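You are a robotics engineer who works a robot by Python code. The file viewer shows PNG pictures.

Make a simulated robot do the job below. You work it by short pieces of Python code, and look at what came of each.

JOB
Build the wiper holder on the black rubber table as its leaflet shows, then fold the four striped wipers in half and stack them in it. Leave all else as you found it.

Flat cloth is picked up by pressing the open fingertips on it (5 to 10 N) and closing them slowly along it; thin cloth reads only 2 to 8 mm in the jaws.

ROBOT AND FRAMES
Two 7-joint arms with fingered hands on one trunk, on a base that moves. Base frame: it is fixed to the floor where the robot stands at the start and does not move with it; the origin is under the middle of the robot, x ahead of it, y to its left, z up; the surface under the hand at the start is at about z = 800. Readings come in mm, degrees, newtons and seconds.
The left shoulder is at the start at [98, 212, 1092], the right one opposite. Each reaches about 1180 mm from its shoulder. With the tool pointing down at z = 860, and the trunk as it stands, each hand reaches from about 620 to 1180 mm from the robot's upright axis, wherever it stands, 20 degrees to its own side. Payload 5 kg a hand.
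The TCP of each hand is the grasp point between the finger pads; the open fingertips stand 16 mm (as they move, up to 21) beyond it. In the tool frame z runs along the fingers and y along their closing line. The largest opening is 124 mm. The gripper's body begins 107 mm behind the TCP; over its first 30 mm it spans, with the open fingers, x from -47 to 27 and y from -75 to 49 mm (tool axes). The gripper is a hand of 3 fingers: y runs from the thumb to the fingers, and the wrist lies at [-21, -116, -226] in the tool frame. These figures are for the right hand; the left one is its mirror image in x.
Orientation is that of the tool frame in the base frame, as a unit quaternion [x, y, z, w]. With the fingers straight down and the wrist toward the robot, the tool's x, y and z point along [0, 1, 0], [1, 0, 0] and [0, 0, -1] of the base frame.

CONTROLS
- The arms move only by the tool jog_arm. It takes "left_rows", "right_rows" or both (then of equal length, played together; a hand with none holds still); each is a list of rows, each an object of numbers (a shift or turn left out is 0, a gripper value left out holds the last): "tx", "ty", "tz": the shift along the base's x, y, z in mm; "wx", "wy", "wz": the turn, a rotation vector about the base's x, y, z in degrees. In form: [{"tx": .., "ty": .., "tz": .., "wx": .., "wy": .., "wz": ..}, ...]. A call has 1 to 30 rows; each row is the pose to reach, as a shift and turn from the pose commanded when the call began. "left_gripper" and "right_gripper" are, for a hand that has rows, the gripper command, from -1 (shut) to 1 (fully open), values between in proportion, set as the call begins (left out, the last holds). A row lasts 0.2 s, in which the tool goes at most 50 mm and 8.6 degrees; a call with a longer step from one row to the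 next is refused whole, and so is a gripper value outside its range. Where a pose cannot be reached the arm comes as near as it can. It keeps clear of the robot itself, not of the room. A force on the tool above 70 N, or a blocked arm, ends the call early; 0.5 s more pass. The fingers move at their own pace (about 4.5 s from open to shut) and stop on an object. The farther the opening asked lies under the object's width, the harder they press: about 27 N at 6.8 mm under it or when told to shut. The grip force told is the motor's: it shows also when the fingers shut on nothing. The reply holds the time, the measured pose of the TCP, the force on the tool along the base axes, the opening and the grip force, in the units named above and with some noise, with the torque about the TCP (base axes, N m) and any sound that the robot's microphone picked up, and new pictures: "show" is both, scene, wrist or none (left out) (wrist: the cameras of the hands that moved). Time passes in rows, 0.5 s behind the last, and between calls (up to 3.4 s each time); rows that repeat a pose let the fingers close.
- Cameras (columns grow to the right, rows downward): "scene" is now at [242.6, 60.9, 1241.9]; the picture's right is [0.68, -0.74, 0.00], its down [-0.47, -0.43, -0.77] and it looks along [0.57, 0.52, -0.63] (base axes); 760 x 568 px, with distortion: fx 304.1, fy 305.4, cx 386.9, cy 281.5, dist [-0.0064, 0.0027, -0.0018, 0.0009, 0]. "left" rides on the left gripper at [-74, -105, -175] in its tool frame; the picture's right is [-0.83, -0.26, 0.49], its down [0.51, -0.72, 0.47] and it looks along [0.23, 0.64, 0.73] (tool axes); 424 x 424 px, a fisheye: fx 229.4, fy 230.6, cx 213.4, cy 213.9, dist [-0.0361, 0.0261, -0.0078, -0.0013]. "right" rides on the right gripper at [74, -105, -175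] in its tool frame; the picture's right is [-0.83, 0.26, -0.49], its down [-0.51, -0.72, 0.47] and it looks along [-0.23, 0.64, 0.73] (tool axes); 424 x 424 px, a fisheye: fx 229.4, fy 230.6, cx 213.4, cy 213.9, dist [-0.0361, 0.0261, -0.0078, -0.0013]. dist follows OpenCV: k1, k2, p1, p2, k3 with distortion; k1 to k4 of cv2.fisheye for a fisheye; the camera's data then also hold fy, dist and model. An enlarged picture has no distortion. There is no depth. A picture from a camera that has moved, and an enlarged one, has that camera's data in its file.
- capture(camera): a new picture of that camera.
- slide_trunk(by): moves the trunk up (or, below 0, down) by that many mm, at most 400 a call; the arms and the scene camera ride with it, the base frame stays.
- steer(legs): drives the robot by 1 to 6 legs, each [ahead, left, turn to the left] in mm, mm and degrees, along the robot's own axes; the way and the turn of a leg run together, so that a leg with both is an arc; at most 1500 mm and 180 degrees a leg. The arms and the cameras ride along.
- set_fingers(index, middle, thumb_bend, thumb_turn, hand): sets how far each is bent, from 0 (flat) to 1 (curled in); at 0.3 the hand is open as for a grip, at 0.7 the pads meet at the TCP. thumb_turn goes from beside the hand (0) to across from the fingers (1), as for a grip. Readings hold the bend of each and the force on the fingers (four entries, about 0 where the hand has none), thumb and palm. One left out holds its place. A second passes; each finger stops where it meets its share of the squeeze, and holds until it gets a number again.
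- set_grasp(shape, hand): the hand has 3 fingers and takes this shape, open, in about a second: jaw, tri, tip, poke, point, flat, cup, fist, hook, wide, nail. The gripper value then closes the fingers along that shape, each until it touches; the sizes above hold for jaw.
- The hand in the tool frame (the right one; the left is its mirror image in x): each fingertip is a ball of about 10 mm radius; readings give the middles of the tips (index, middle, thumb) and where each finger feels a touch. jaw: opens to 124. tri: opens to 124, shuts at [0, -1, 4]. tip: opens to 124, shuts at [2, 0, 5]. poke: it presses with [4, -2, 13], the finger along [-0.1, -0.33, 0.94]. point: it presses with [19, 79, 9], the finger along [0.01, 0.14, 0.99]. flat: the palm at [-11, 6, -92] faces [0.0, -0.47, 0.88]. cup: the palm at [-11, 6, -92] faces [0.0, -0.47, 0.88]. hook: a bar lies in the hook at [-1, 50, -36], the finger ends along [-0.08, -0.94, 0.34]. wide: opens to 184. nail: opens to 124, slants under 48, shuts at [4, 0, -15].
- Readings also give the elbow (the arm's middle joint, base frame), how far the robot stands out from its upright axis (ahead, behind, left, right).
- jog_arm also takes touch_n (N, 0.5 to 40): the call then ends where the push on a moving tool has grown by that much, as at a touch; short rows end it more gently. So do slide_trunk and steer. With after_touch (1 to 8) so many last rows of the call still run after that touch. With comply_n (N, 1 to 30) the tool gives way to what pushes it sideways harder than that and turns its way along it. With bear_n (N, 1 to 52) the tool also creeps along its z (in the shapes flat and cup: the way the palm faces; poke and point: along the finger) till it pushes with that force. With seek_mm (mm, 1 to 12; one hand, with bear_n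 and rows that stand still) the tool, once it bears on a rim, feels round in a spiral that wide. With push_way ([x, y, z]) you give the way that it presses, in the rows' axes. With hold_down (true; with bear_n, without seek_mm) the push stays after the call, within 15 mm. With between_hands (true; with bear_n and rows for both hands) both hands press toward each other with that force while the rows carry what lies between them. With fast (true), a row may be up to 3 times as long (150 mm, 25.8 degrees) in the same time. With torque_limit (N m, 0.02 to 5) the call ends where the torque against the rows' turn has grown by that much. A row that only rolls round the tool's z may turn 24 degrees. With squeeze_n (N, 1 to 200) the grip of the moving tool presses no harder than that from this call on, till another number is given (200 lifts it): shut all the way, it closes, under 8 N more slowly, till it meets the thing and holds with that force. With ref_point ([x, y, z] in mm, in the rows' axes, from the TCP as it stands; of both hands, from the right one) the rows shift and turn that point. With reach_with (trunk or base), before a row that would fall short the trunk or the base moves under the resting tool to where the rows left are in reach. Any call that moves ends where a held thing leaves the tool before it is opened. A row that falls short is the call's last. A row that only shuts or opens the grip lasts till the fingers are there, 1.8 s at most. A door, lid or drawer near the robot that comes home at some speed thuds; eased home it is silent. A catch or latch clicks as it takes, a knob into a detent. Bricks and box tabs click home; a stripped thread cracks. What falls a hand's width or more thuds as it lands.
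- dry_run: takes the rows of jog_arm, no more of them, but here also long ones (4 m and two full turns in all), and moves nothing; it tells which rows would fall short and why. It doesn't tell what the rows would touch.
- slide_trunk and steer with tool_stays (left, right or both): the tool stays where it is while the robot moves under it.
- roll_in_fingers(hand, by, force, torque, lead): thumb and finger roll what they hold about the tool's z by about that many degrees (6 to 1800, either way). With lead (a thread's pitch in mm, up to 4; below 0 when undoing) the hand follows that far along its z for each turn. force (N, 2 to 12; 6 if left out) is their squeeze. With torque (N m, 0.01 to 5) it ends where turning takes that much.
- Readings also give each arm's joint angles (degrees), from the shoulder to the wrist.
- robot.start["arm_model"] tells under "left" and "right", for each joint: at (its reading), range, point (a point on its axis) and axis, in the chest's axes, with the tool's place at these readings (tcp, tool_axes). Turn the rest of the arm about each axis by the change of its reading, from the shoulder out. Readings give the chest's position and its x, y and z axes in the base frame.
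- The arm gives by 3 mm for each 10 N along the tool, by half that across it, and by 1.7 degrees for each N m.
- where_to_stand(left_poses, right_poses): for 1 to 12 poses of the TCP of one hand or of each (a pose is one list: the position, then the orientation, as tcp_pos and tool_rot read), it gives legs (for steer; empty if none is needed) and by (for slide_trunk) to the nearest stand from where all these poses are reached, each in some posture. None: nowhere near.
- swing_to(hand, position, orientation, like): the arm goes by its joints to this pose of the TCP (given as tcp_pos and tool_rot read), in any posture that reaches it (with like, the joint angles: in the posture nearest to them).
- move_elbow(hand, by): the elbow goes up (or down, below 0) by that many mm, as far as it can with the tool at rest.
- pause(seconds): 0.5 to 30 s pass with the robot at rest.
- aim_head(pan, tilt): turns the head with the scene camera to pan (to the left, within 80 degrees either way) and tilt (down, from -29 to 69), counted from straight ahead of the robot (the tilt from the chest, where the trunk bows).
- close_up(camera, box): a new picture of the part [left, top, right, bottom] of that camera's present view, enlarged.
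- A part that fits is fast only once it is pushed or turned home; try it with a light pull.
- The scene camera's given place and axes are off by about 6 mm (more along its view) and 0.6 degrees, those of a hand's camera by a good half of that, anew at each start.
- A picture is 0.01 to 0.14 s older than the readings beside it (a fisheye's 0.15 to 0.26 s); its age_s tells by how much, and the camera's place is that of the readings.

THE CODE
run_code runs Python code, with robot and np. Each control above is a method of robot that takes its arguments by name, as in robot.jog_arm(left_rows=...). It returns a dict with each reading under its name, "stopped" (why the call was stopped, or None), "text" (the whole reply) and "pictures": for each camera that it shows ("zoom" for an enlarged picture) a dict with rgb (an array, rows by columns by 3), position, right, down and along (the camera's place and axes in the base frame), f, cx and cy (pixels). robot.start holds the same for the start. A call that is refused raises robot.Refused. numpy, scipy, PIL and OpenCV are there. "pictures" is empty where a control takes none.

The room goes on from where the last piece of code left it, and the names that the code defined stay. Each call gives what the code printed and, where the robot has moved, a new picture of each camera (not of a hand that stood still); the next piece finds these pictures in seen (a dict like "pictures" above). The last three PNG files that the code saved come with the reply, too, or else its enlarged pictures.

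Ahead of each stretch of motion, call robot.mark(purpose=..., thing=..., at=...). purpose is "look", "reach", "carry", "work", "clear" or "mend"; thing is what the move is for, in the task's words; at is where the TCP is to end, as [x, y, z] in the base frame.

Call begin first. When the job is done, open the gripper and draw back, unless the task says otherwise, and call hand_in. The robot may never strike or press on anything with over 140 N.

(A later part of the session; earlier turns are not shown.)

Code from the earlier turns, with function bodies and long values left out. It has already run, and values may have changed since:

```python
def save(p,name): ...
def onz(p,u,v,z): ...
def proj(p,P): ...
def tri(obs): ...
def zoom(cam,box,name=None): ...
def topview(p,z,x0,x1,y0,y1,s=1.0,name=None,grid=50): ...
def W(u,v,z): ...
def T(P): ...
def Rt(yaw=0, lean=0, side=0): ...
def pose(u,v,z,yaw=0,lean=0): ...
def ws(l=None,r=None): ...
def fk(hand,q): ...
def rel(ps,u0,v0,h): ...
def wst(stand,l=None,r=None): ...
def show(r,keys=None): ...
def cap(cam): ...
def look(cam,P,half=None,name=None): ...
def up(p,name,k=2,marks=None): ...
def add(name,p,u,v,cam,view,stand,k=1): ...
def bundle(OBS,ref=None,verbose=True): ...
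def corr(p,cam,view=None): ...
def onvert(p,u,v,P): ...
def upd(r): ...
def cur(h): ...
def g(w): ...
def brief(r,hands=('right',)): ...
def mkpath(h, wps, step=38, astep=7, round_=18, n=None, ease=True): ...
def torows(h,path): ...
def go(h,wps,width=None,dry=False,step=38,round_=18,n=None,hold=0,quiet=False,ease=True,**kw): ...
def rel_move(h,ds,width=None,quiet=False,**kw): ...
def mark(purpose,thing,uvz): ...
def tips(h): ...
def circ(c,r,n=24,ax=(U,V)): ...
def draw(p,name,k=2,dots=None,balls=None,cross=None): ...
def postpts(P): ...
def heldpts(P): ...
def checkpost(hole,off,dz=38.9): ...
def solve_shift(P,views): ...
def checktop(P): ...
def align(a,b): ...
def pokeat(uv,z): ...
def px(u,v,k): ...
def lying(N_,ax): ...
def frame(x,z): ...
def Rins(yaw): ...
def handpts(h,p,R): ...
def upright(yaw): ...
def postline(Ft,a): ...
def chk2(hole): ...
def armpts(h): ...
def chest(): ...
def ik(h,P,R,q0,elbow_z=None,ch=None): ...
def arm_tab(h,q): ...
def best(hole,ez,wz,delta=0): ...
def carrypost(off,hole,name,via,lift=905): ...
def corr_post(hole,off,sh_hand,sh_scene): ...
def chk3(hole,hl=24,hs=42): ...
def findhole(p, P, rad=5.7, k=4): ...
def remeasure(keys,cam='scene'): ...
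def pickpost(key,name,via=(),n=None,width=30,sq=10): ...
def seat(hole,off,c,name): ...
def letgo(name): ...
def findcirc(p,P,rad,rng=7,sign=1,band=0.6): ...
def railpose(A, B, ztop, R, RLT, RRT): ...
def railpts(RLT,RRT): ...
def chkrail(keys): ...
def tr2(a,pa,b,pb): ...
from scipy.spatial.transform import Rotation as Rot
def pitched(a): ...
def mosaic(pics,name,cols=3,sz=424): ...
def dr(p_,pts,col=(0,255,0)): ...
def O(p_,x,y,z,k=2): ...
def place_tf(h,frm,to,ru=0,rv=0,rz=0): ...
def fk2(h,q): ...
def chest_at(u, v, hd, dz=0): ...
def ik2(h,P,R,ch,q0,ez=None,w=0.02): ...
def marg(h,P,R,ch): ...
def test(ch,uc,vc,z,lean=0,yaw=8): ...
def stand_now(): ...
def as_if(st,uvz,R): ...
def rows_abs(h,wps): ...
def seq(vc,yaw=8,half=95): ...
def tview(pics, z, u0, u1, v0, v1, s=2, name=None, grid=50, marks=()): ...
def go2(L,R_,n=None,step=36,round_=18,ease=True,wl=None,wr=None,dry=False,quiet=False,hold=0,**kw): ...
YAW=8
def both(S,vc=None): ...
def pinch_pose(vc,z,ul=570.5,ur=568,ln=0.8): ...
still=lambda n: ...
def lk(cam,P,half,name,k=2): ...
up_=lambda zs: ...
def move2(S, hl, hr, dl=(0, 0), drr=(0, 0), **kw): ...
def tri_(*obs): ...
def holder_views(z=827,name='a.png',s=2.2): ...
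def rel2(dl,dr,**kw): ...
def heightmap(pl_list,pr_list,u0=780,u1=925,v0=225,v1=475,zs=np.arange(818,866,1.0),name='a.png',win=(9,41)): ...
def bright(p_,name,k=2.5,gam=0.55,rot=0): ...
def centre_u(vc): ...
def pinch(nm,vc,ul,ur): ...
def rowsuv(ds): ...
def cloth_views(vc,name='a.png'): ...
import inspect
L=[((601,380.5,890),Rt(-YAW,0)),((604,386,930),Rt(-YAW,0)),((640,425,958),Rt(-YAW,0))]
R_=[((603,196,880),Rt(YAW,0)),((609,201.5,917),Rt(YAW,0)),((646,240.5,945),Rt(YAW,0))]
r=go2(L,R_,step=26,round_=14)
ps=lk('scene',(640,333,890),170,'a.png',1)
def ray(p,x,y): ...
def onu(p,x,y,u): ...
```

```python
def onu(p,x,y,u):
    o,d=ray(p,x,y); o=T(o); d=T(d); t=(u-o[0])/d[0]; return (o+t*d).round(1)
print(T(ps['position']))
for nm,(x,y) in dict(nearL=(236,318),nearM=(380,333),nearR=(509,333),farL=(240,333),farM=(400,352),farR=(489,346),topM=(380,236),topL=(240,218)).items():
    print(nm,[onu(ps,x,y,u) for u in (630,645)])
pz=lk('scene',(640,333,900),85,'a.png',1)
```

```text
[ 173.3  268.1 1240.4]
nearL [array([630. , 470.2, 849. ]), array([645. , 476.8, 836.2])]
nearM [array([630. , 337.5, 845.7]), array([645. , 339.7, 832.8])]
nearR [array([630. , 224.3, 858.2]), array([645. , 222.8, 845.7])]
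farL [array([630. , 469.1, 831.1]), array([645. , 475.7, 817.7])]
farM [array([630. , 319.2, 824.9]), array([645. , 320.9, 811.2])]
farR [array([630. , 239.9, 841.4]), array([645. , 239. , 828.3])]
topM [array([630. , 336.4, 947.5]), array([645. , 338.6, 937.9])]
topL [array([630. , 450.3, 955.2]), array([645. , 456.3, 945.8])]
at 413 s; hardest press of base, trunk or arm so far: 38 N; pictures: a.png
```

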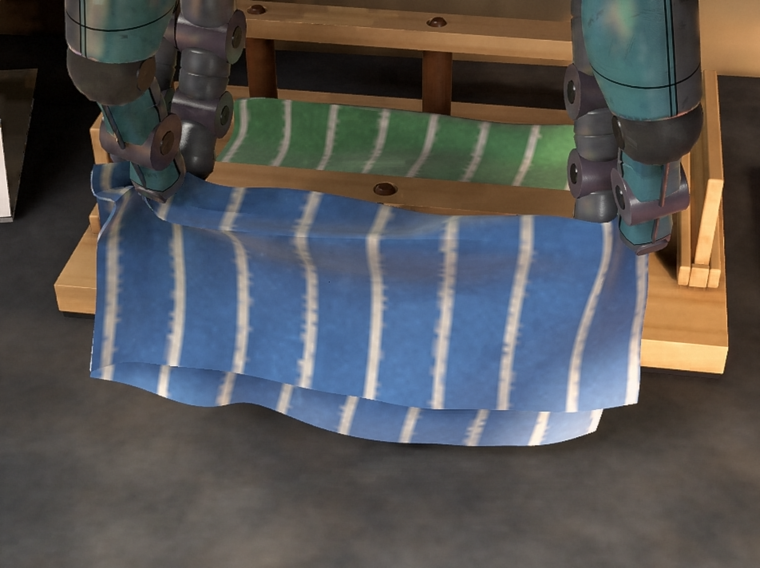

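```python
L=[((700,436,966),Rt(-YAW,1)),((765,438,958),Rt(-YAW,4)),((815,438,915),Rt(-YAW,8)),((846,438,873),Rt(-YAW,12)),((884,438,861),Rt(-YAW,14))]
R_=[((703,252.5,952),Rt(YAW,1)),((763,254.5,944),Rt(YAW,4)),((808,254.5,906),Rt(YAW,8)),((834,254.5,870),Rt(YAW,12)),((870,254.5,860),Rt(YAW,14))]
go2(L,R_,step=20,round_=10,dry=True)
r=go2(L,R_,step=20,round_=10)
holder_views(832)
pz=lk('scene',(830,347,850),110,'b.png',1)
```

```text
17 every row is in reach
left fingertips at the last pose, as now bent (base frame): [[802.0, 585.0, 860.0], [797.0, 608.0, 860.0], [784.0, 591.0, 858.0]]
right fingertips at the last pose, as now bent (base frame): [[806.0, 418.0, 856.0], [828.0, 398.0, 861.0], [804.0, 398.0, 857.0]]
t 416.5 stopped: None
  left uvz [883.6 438.2 861.3] rot [ -0.9 -13.9  -7.9] F [-0.4  0.1 -0.1] Tq [-0.03, -0.05, -0.01] w 5.3 gf 19.9 tips [[-7.8, 12.2, 4.2], [15.7, 8.3, 3.2], [-0.9, -6.4, 1.5]] ff [0.0, 0.0, 0.1, 0.1, 0.0, 0.1] q [125.3, 33.5, -95.3, 81.3, 54.3, -44.7, 49.4]
  right uvz [870.5 253.7 859.8] rot [  0.8 -13.9   8. ] F [-0.   0.3 -0.1] Tq [-0.04, 0.0, 0.01] w 5.0 gf 20.1 tips [[9.8, -1.0, 3.7], [-15.7, 12.8, 2.3], [-8.2, -8.3, 0.3]] ff [0.0, 0.0, 0.1, 0.0, 0.0, 0.0] q [130.0, 35.1, -102.3, 90.4, 44.5, -56.2, 73.4]
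  > left joints allow a turn about the tool's z of: [100.0, -140.0]
  > right joints allow a turn about the tool's z of: [140.0, -40.0]
  > hardest press of base, trunk or arm so far: 38 N
  > stops so far: 1
elbows [ 364.  740. 1093.] [ 471. -157. 1123.]
at 417 s; hardest press of base, trunk or arm so far: 38 N; pictures: scene, right, left, a.png, b.png
```

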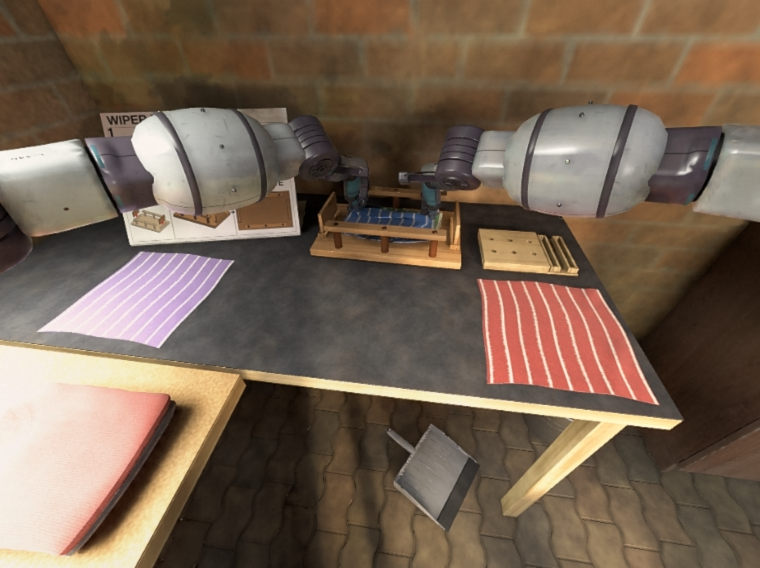

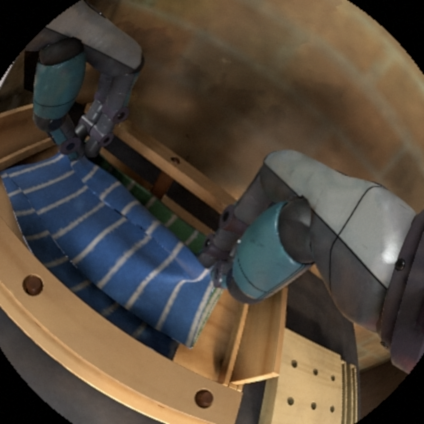

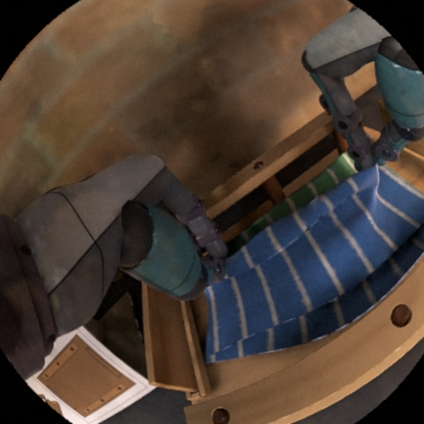

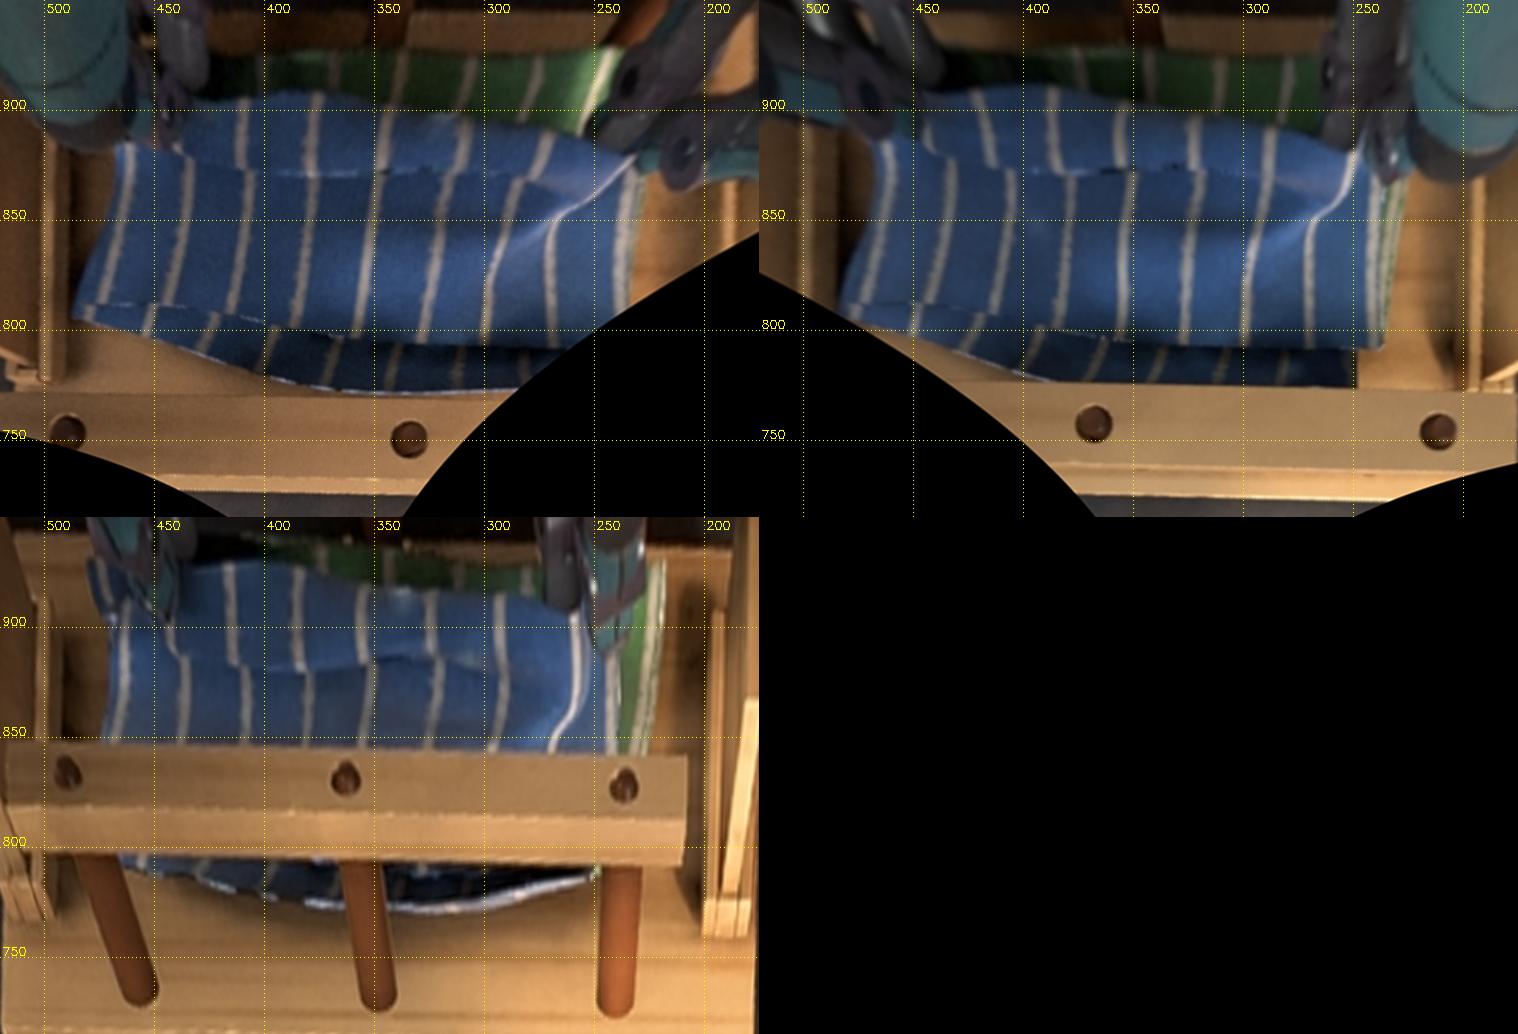

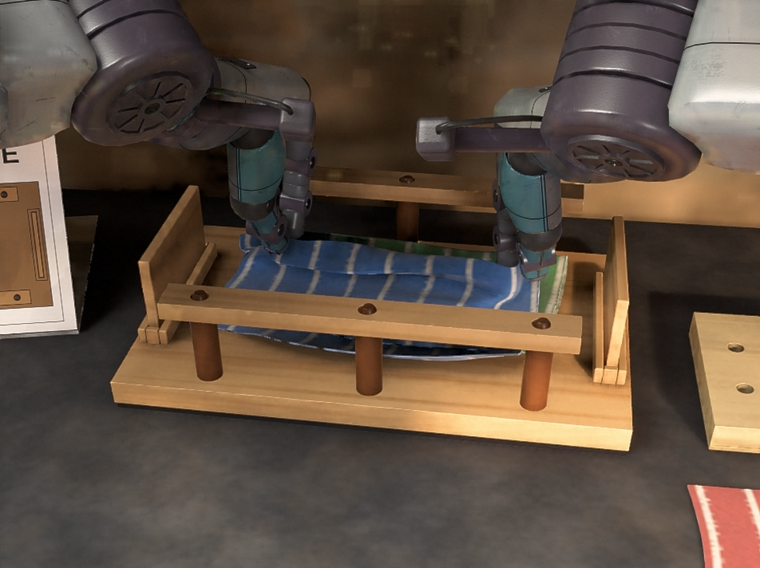

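```python
p2=lk('left',(865,290,850),60,'a.png',2)
p3=lk('right',(870,400,850),60,'b.png',2)
p1=lk('scene',(870,347,850),55,'c.png',1)
```

```text
at 417 s; hardest press of base, trunk or arm so far: 38 N; pictures: a.png, b.png, c.png
```

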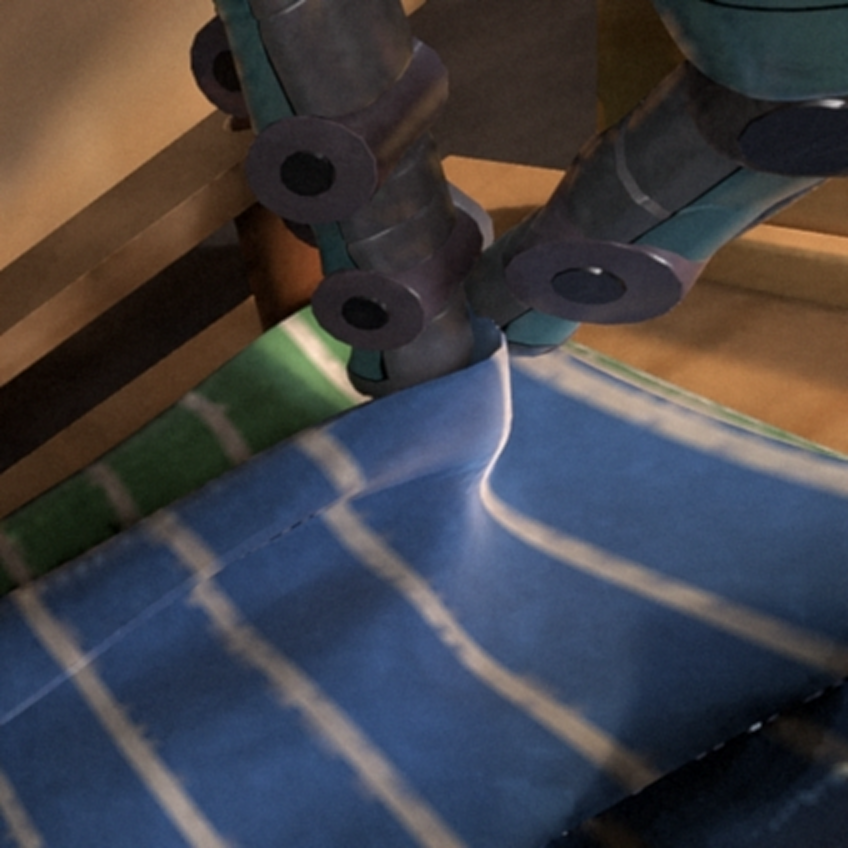

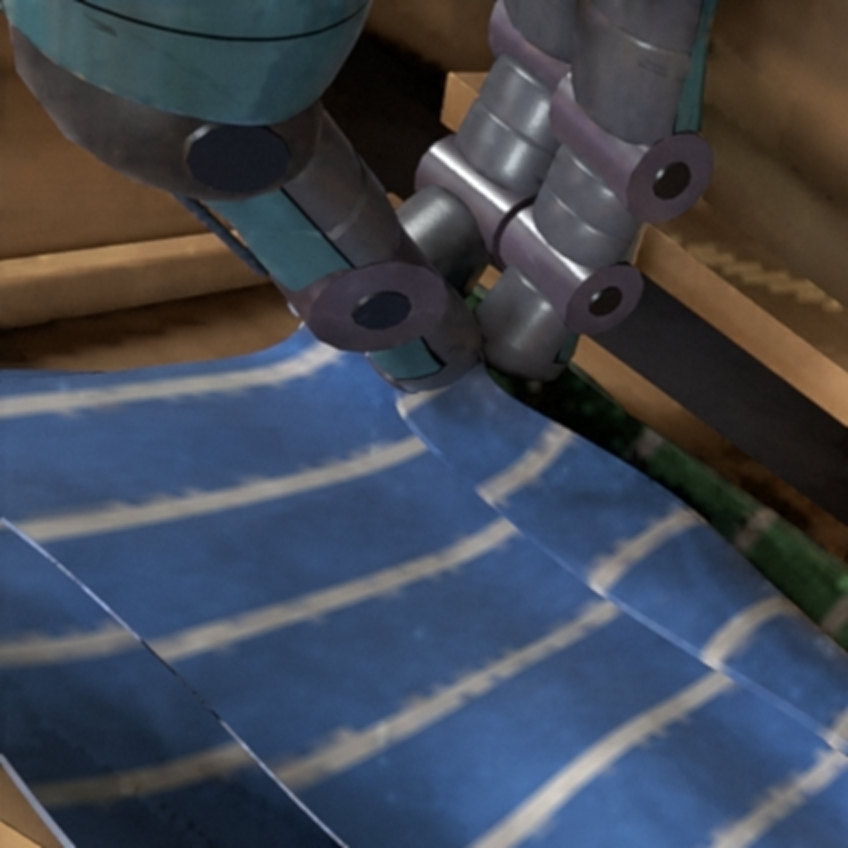

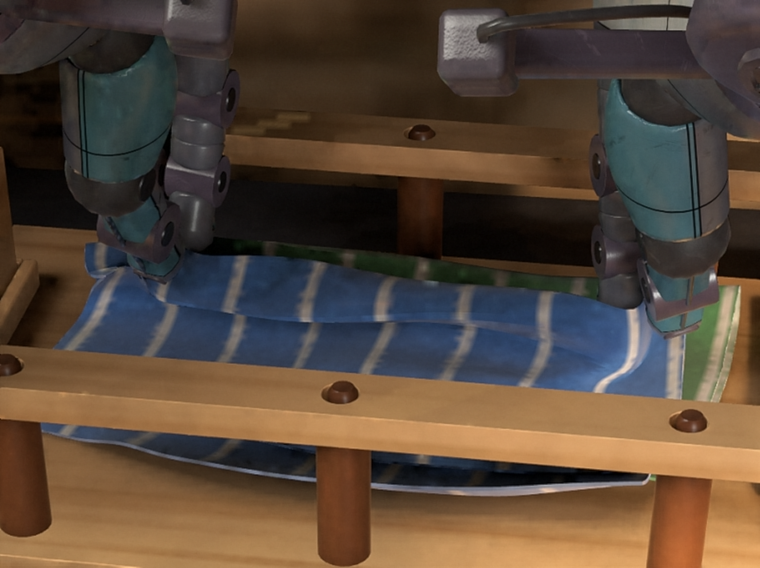

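```python
r=rel2([(0,0,-1),(0,0,-3),(0,0,-4)],[(3,0,-1),(7,0,-3),(9,0,-4)])
mark('clear','blue wiper',(860,438,930))
r=rel2([(-1,0,0),(-2,0,0),(-3,0,0),(-4,0,0),(-4,0,1),(-4,0,5),(-5,0,14),(-8,0,28),(-14,0,46),(-24,0,62),(-36,0,72)],[(0,0,0),(-1,0,0),(-1,0,0),(-2,0,0),(-2,0,1),(-2,0,5),(-3,0,14),(-5,0,28),(-10,0,46),(-20,0,62),(-32,0,72)],left_gripper=g(26),right_gripper=g(26)); brief(r,('left','right'))
holder_views(835)
pz=lk('scene',(830,347,850),70,'b.png',1)
```

```text
t 420.3 stopped: None
  left uvz [847.2 438.  929.2] rot [ -0.9 -14.   -7.9] F [-0.1  0.   0.1] Tq [-0.01, 0.0, -0.01] w 25.4 gf 0.0 tips [[-8.9, 23.3, 4.9], [15.3, 22.9, 4.6], [0.1, -24.0, 4.0]] ff [0.1, 0.1, 0.0, 0.1, 0.1, 0.0] q [129.4, 37.2, -93.5, 88.9, 56.5, -50.4, 50.0]
  right uvz [846.7 253.5 927.8] rot [  0.9 -14.    7.9] F [ 0.4 -0.3 -0.1] Tq [0.02, 0.06, 0.06] w 28.1 gf 0.1 tips [[8.3, 22.8, 5.4], [-14.5, 23.0, 3.5], [0.2, -25.2, 2.8]] ff [0.1, 0.0, 0.0, 0.0, 0.0, 0.1] q [135.0, 36.8, -101.2, 94.9, 49.0, -60.4, 72.2]
  > left joints allow a turn about the tool's z of: [130.0, -170.0]
  > right joints allow a turn about the tool's z of: [130.0, -200.0]
  > hardest press of base, trunk or arm so far: 38 N
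  > stops so far: 1
at 420 s; hardest press of base, trunk or arm so far: 38 N; pictures: scene, right, left, a.png, b.png
```

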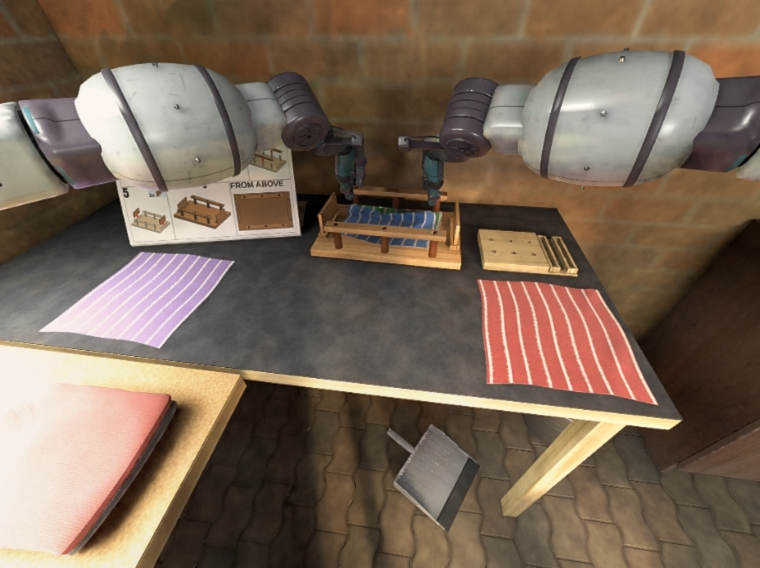

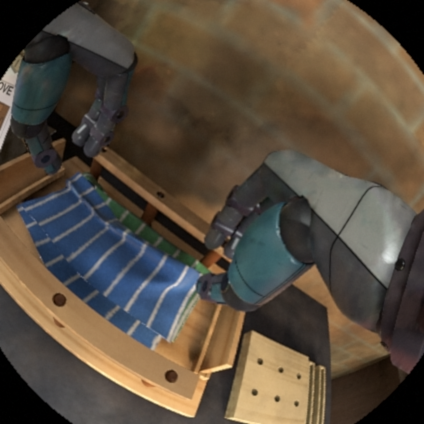

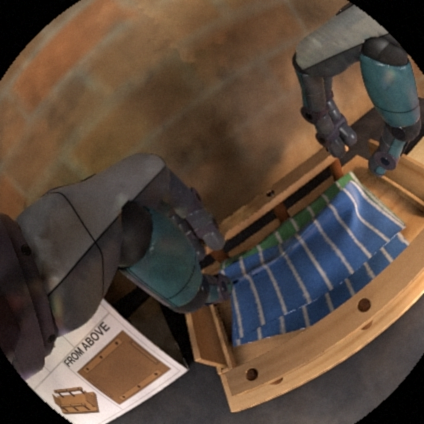

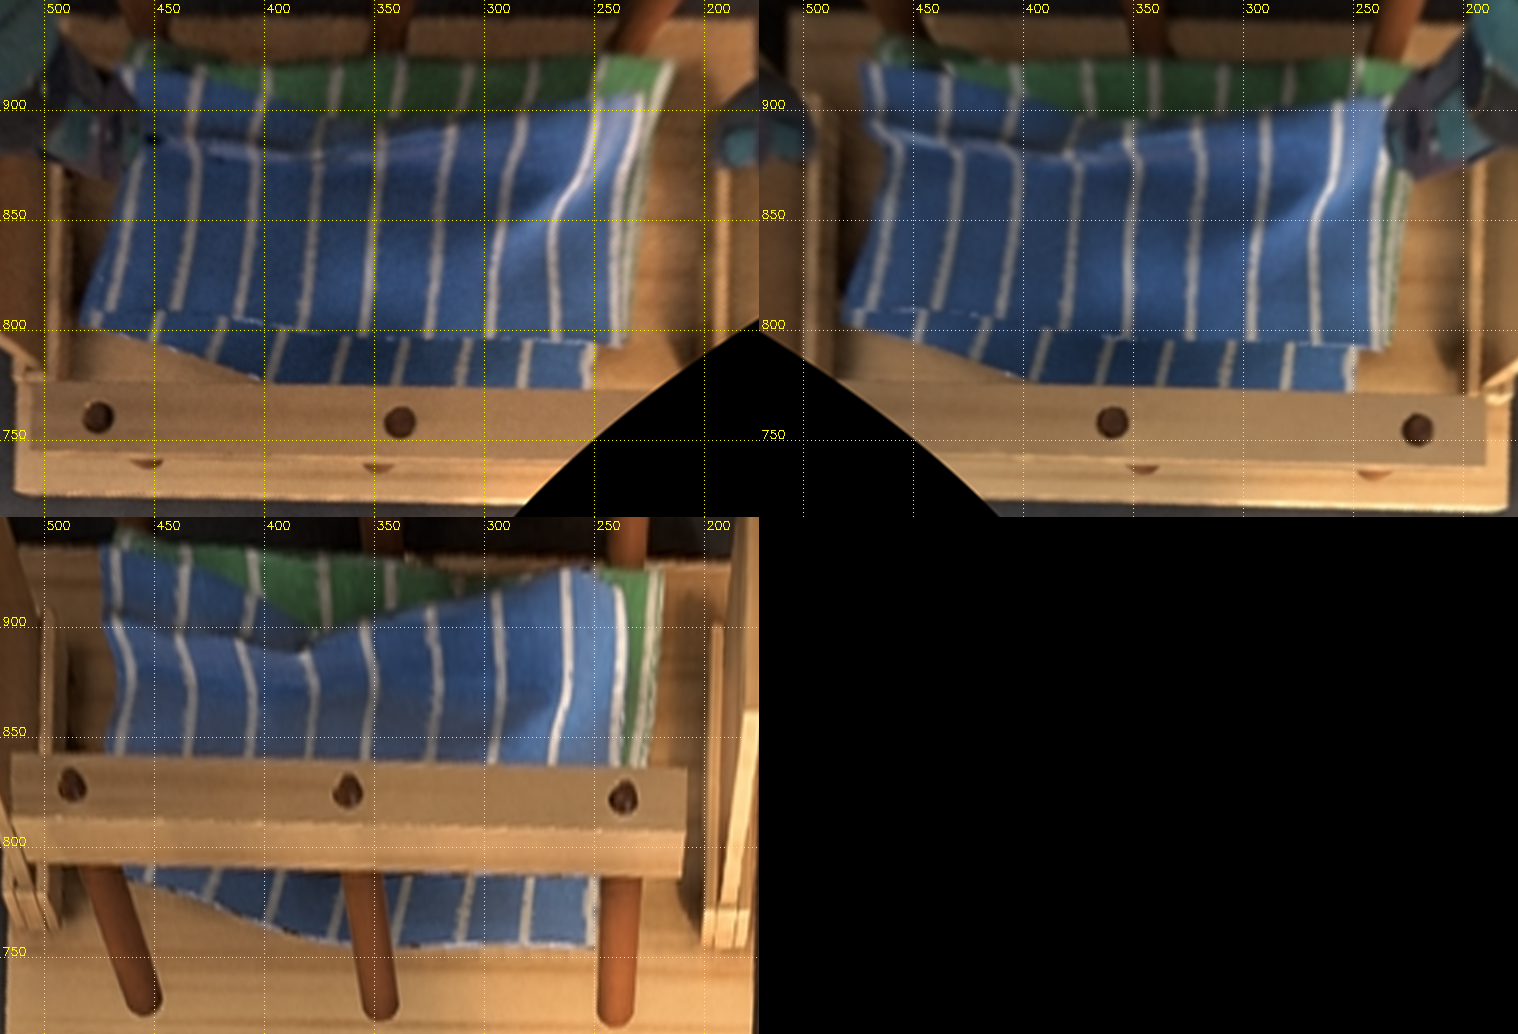

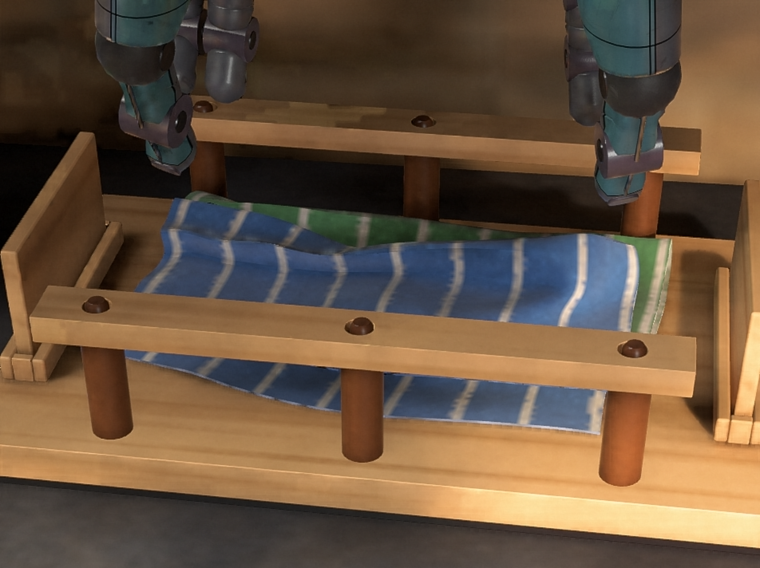

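```python
mark('work','blue wiper',(814,266,846))
L=[((835,448,935),Rt(-YAW,10))]
R_=[((838,264,895),Rt(YAW,6)),((836,266,856),Rt(YAW,3))]
go2(L,R_,step=22,dry=True)
r=go2(L,R_,step=22,wr=12,quiet=True)
r=robot.jog_arm(right_rows=still(5),bear_n=3); upd(r); brief(r)
holder_views(833)
pz=lk('scene',(830,347,850),70,'b.png',1)
```

```text
6 every row is in reach
left fingertips at the last pose, as now bent (base frame): [[764.0, 585.0, 934.0], [763.0, 609.0, 934.0], [717.0, 592.0, 926.0]]
right fingertips at the last pose, as now bent (base frame): [[792.0, 429.0, 852.0], [800.0, 408.0, 853.0], [750.0, 406.0, 851.0]]
elbows [ 340.  768. 1134.] [ 477. -141. 1137.]
t 423.5 stopped: None
  right uvz [836.1 266.3 850.3] rot [ 0.2 -2.8  8. ] F [ 0.2 -0.2  0.6] Tq [-0.02, 0.09, 0.05] w 10.9 gf 0.1 tips [[8.0, 15.6, 5.9], [-14.8, 16.3, 5.2], [0.3, -18.3, 3.8]] ff [0.0, 0.0, 0.0, 0.1, 0.0, 0.0] q [130.8, 33.0, -101.9, 88.5, 58.4, -60.7, 66.5]
  > right joints allow a turn about the tool's z of: [140.0, -140.0]
  > hardest press of base, trunk or arm so far: 38 N
  > stops so far: 1
at 423 s; hardest press of base, trunk or arm so far: 38 N; pictures: scene, right, left, a.png, b.png
```

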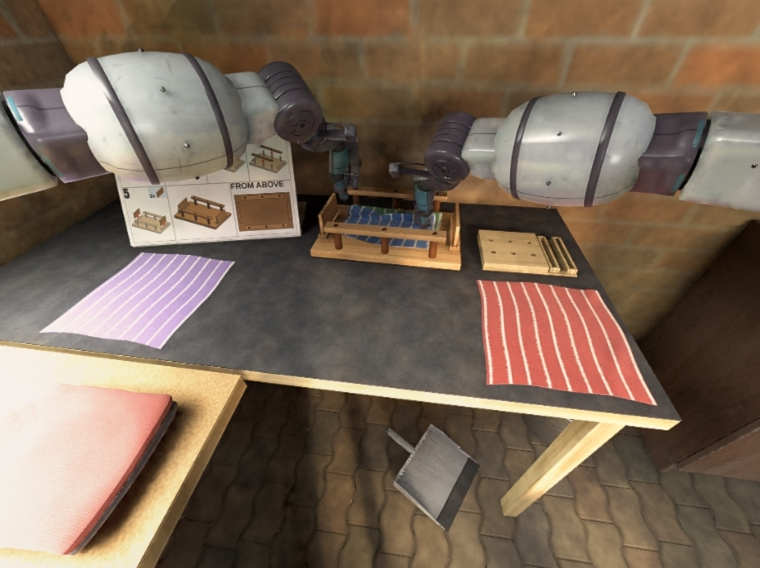

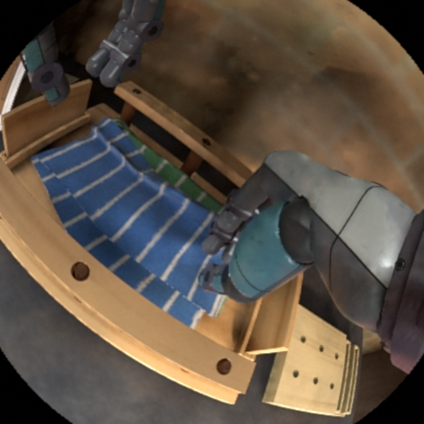

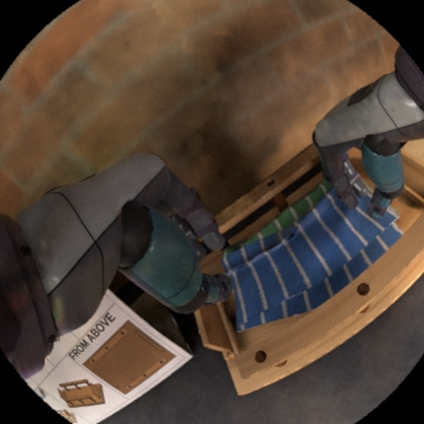

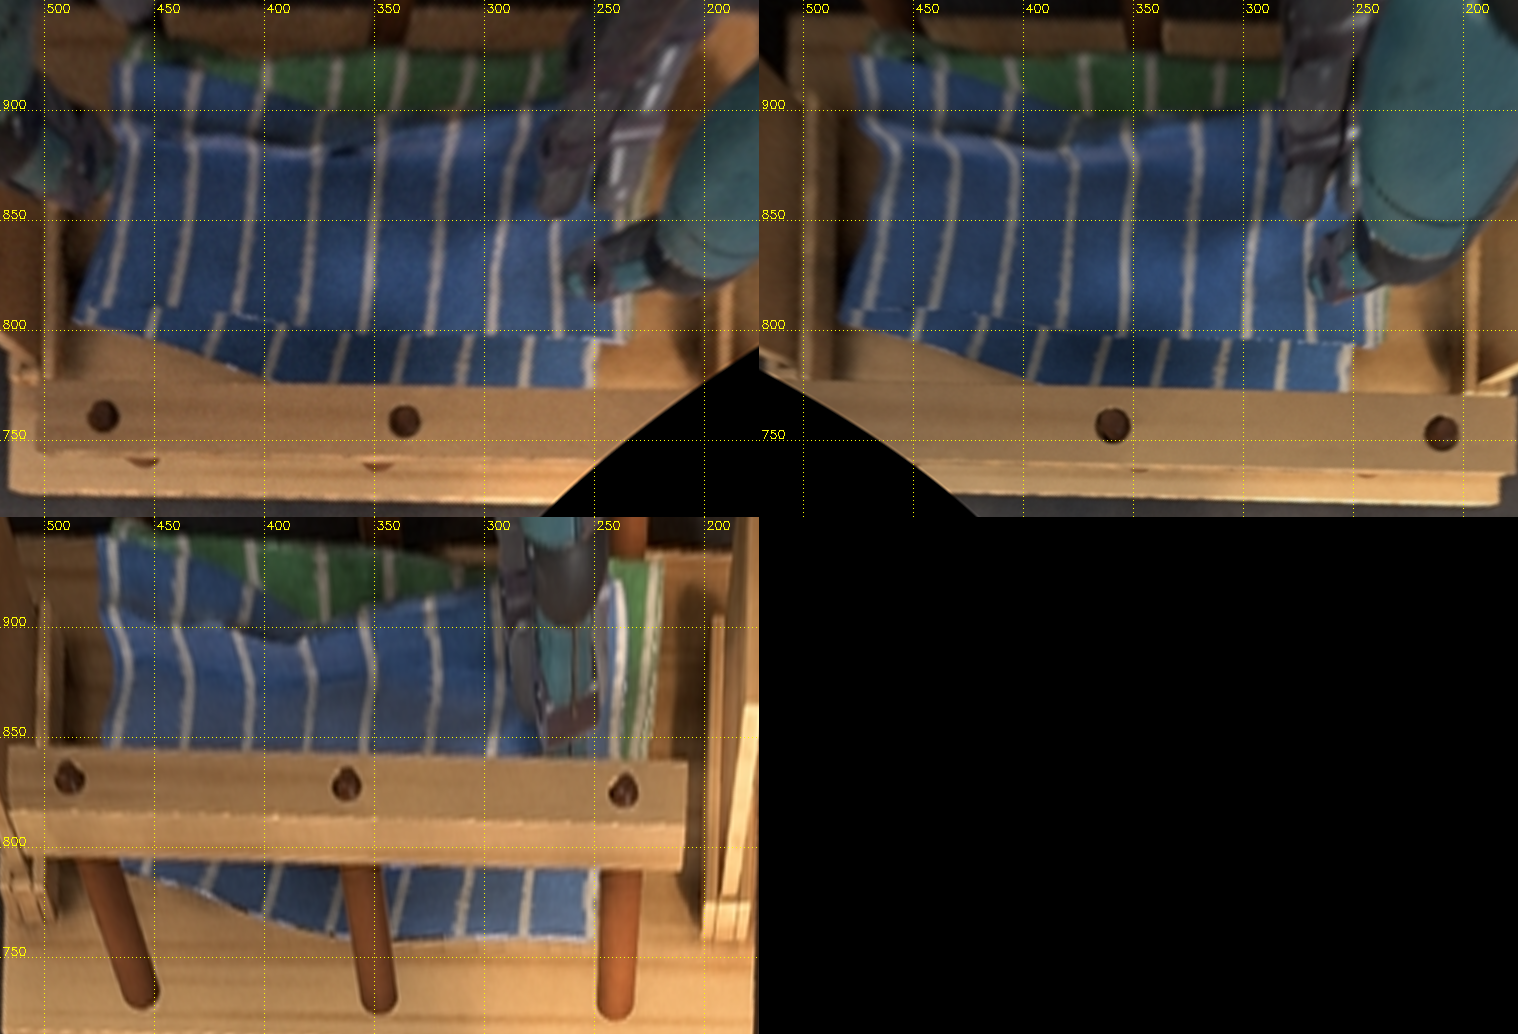

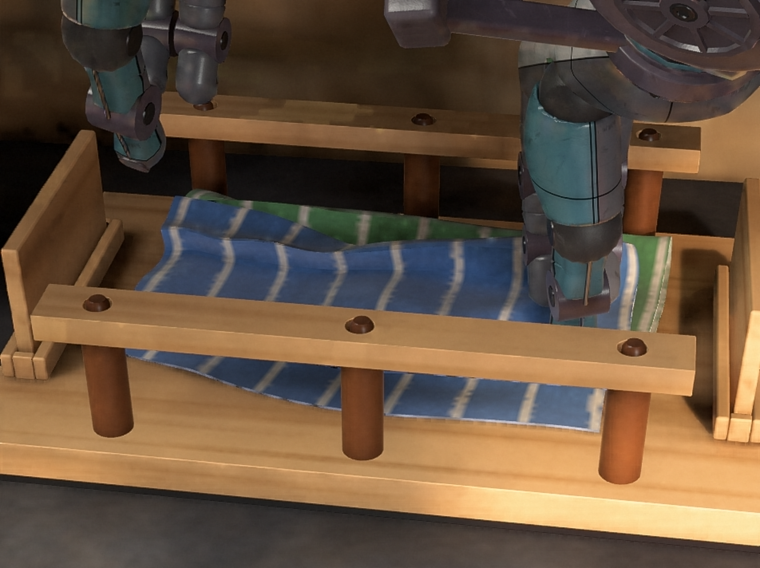

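```python
r=robot.jog_arm(right_rows=rowsuv([(0,0,0,0)]*4+[(-3,0,0,0),(-6,0.5,0,0),(-9,1,0,0),(-12,1.5,0,0)]),bear_n=2.5); upd(r); brief(r)
holder_views(833)
pz=lk('scene',(830,347,850),70,'b.png',1)
```

```text
t 425.4 stopped: None
  right uvz [824.6 267.3 843.6] rot [ 0.2 -2.8  8. ] F [ 0.7 -0.2  0.6] Tq [-0.01, 0.1, 0.06] w 10.9 gf 0.1 tips [[8.0, 15.6, 5.9], [-14.8, 16.3, 5.2], [-0.2, -15.9, 3.7]] ff [0.0, 0.0, 0.0, 0.1, 0.1, 0.0] q [130.3, 33.6, -101.8, 90.5, 57.0, -61.3, 68.1]
  > right joints allow a turn about the tool's z of: [150.0, -150.0]
  > hardest press of base, trunk or arm so far: 38 N
  > stops so far: 1
at 425 s; hardest press of base, trunk or arm so far: 38 N; pictures: scene, right, a.png, b.png
```

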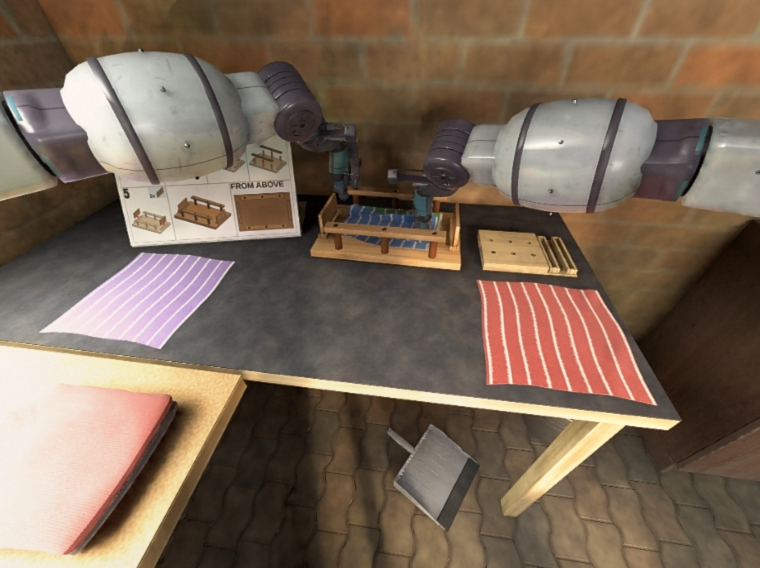

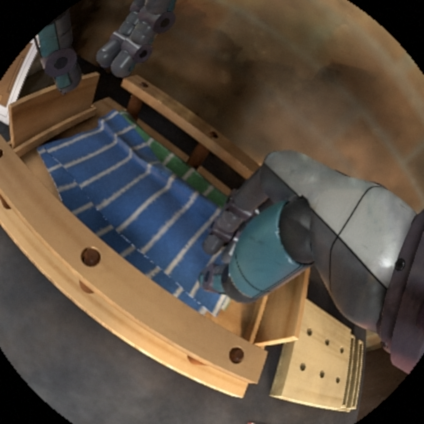

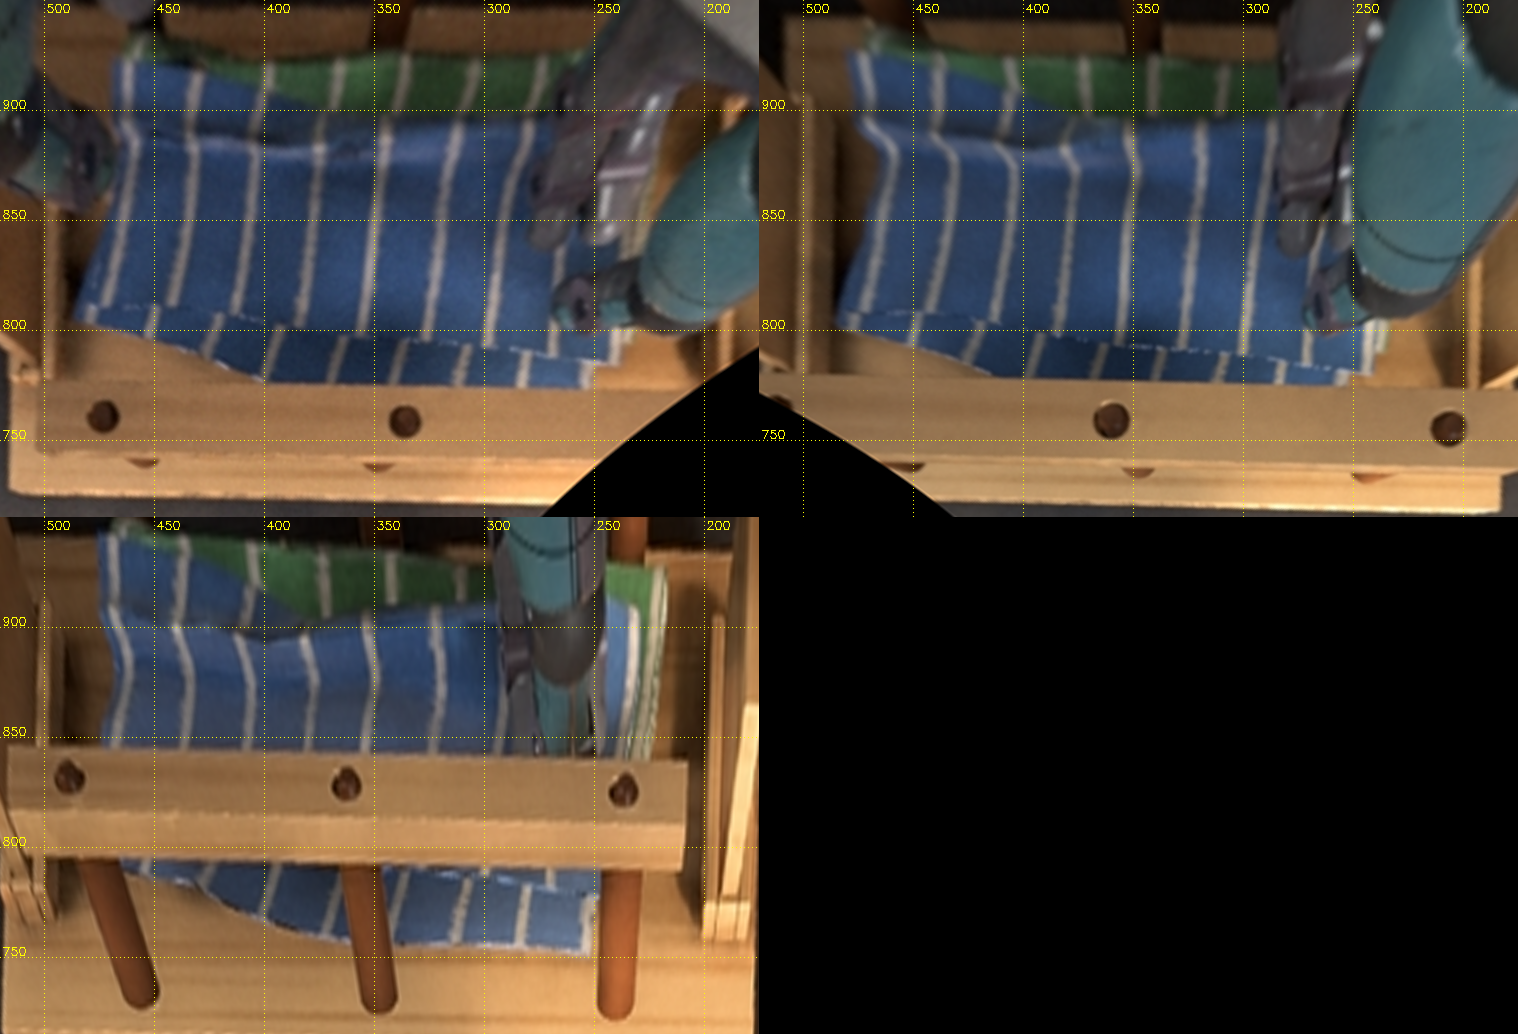

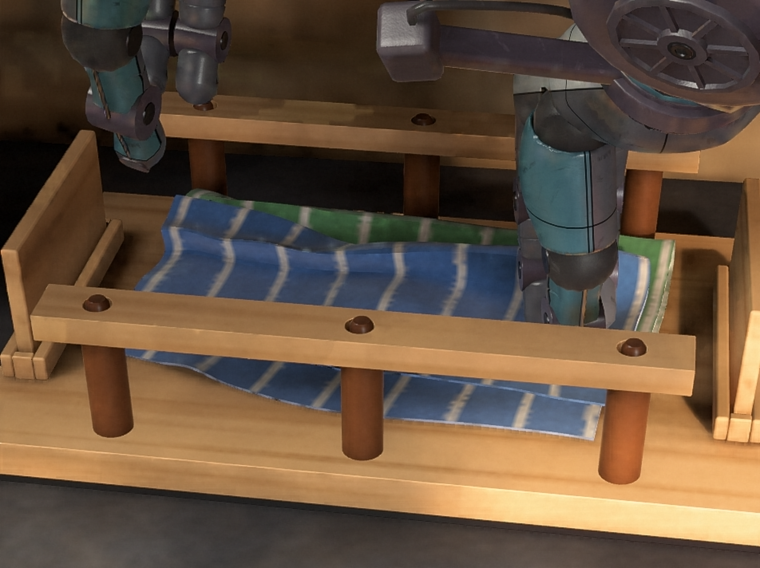

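```python
ps=corr(look('scene',W(568,14,804),130),'scene')
raw,us,vs=tview(ps,803.5,415,725,-145,165,2.6,'a.png',grid=50)
```

```text
at 425 s; hardest press of base, trunk or arm so far: 38 N; pictures: a.png
```

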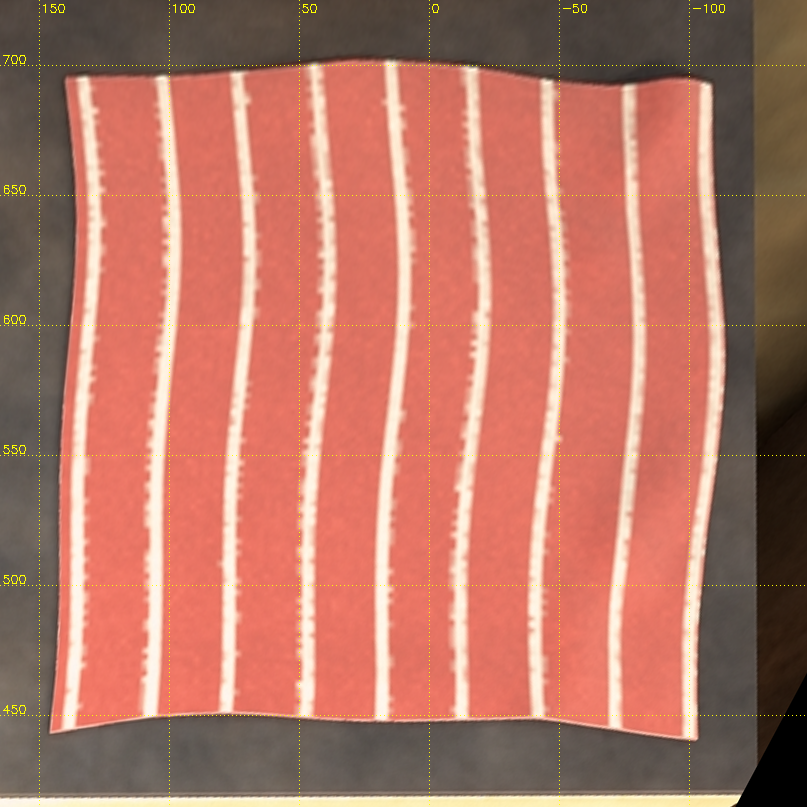

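```python
from scipy.spatial.transform import Slerp
from scipy.ndimage import gaussian_filter1d
def sync2(L,R_,step=36,round_=16,dry=False,wl=None,wr=None,quiet=False,**kw):
    P={};Q={}
    for h,wps in (('left',L),('right',R_)):
        p0,R0=cur(h); P[h]=np.array([p0]+[W(*w) for w,_ in wps]); Q[h]=Rot.concatenate([R0]+[q for _,q in wps])
    seg=np.maximum(*[np.linalg.norm(np.diff(P[h],axis=0),axis=1) for h in P]); seg=np.maximum(seg,1e-3)
    s=np.r_[0,np.cumsum(seg)]; M=int(s[-1])+2; ss=np.linspace(0,s[-1],M)
    n=int(np.ceil(s[-1]/step))+2; w=np.ones(n); w[0]=w[-1]=.35; w[1]=w[-2]=.75
    t=np.clip(np.cumsum(w)/w.sum()*s[-1],0,s[-1]); rows={}; paths={}
    for h in P:
        pp=np.stack([np.interp(ss,s,P[h][:,i]) for i in range(3)],1); k=min(M-1,int(4*round_))
        ext=np.r_[2*pp[0]-pp[k:0:-1],pp,2*pp[-1]-pp[-2:-k-2:-1]]
        pp=gaussian_filter1d(ext,round_,axis=0,mode='nearest')[k:k+M]; pp[0]=P[h][0]; pp[-1]=P[h][-1]
        sl=Slerp(s,Q[h]); paths[h]=[(np.array([np.interp(x,ss,pp[:,i]) for i in range(3)]),sl(x)) for x in t]; rows[h]=torows(h,paths[h])
    if dry:
        o=robot.dry_run(left_rows=rows['left'],right_rows=rows['right']); print(n,o['text'][:500])
        for a,b in zip(paths['left'],paths['right']): print(T(a[0]).round(),T(b[0]).round())
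        return
    if wl is not None: kw['left_gripper']=g(wl)
    if wr is not None: kw['right_gripper']=g(wr)
    r=robot.jog_arm(left_rows=rows['left'],right_rows=rows['right'],**kw); upd(r)
    if not quiet: brief(r,('left','right'))
    print('elbows',T(np.array(r['left_elbow'])).round(),T(np.array(r['right_elbow'])).round())
    return r
L=[((828,450,936),Rt(-YAW,8)),((770,425,938),Rt(-YAW,5)),((680,285,925),Rt(-YAW,2)),((582,122,868),Rt(-YAW,0)),((574,108,824),Rt(-YAW,0))]
R_=[((826,263,912),Rt(YAW,3)),((768,236,932),Rt(YAW,3)),((676,96,925),Rt(YAW,1)),((577,-66,868),Rt(YAW,-0.2)),((568.5,-80,824),Rt(YAW,-0.2))]
sync2(L,R_,step=36,dry=True)
```

```text
18 every row is in reach
left fingertips at the last pose, as now bent (base frame): [[568.0, 203.0, 819.0], [567.0, 226.0, 819.0], [521.0, 209.0, 820.0]]
right fingertips at the last pose, as now bent (base frame): [[586.0, 38.0, 818.0], [594.0, 17.0, 818.0], [559.0, 21.0, 820.0]]
[834. 449. 935.] [825. 267. 855.]
[831. 449. 935.] [825. 265. 881.]
[822. 447. 936.] [819. 260. 909.]
[796. 436. 937.] [794. 248. 923.]
[770. 420. 937.] [768. 231. 930.]
[750. 394. 935.] [748. 205. 930.]
[732. 366. 932.] [729. 177. 929.]
[714. 337. 930.] [710. 148. 928.]
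[696. 309. 927.] [692. 120. 926.]
[678. 281. 923.] [674.  92. 923.]
[661. 253. 914.] [657.  64. 914.]
[644. 225. 904.] [640.  37. 904.]
[627. 197. 894.] [623.   9. 894.]
[611. 170. 885.] [606. -19. 885.]
[594. 142. 875.] [589. -46. 875.]
[581. 121. 857.] [576. -68. 857.]
[576. 112. 835.] [571. -76. 835.]
[574. 108. 824.] [568. -80. 824.]
at 425 s; hardest press of base, trunk or arm so far: 38 N; pictures: scene
```

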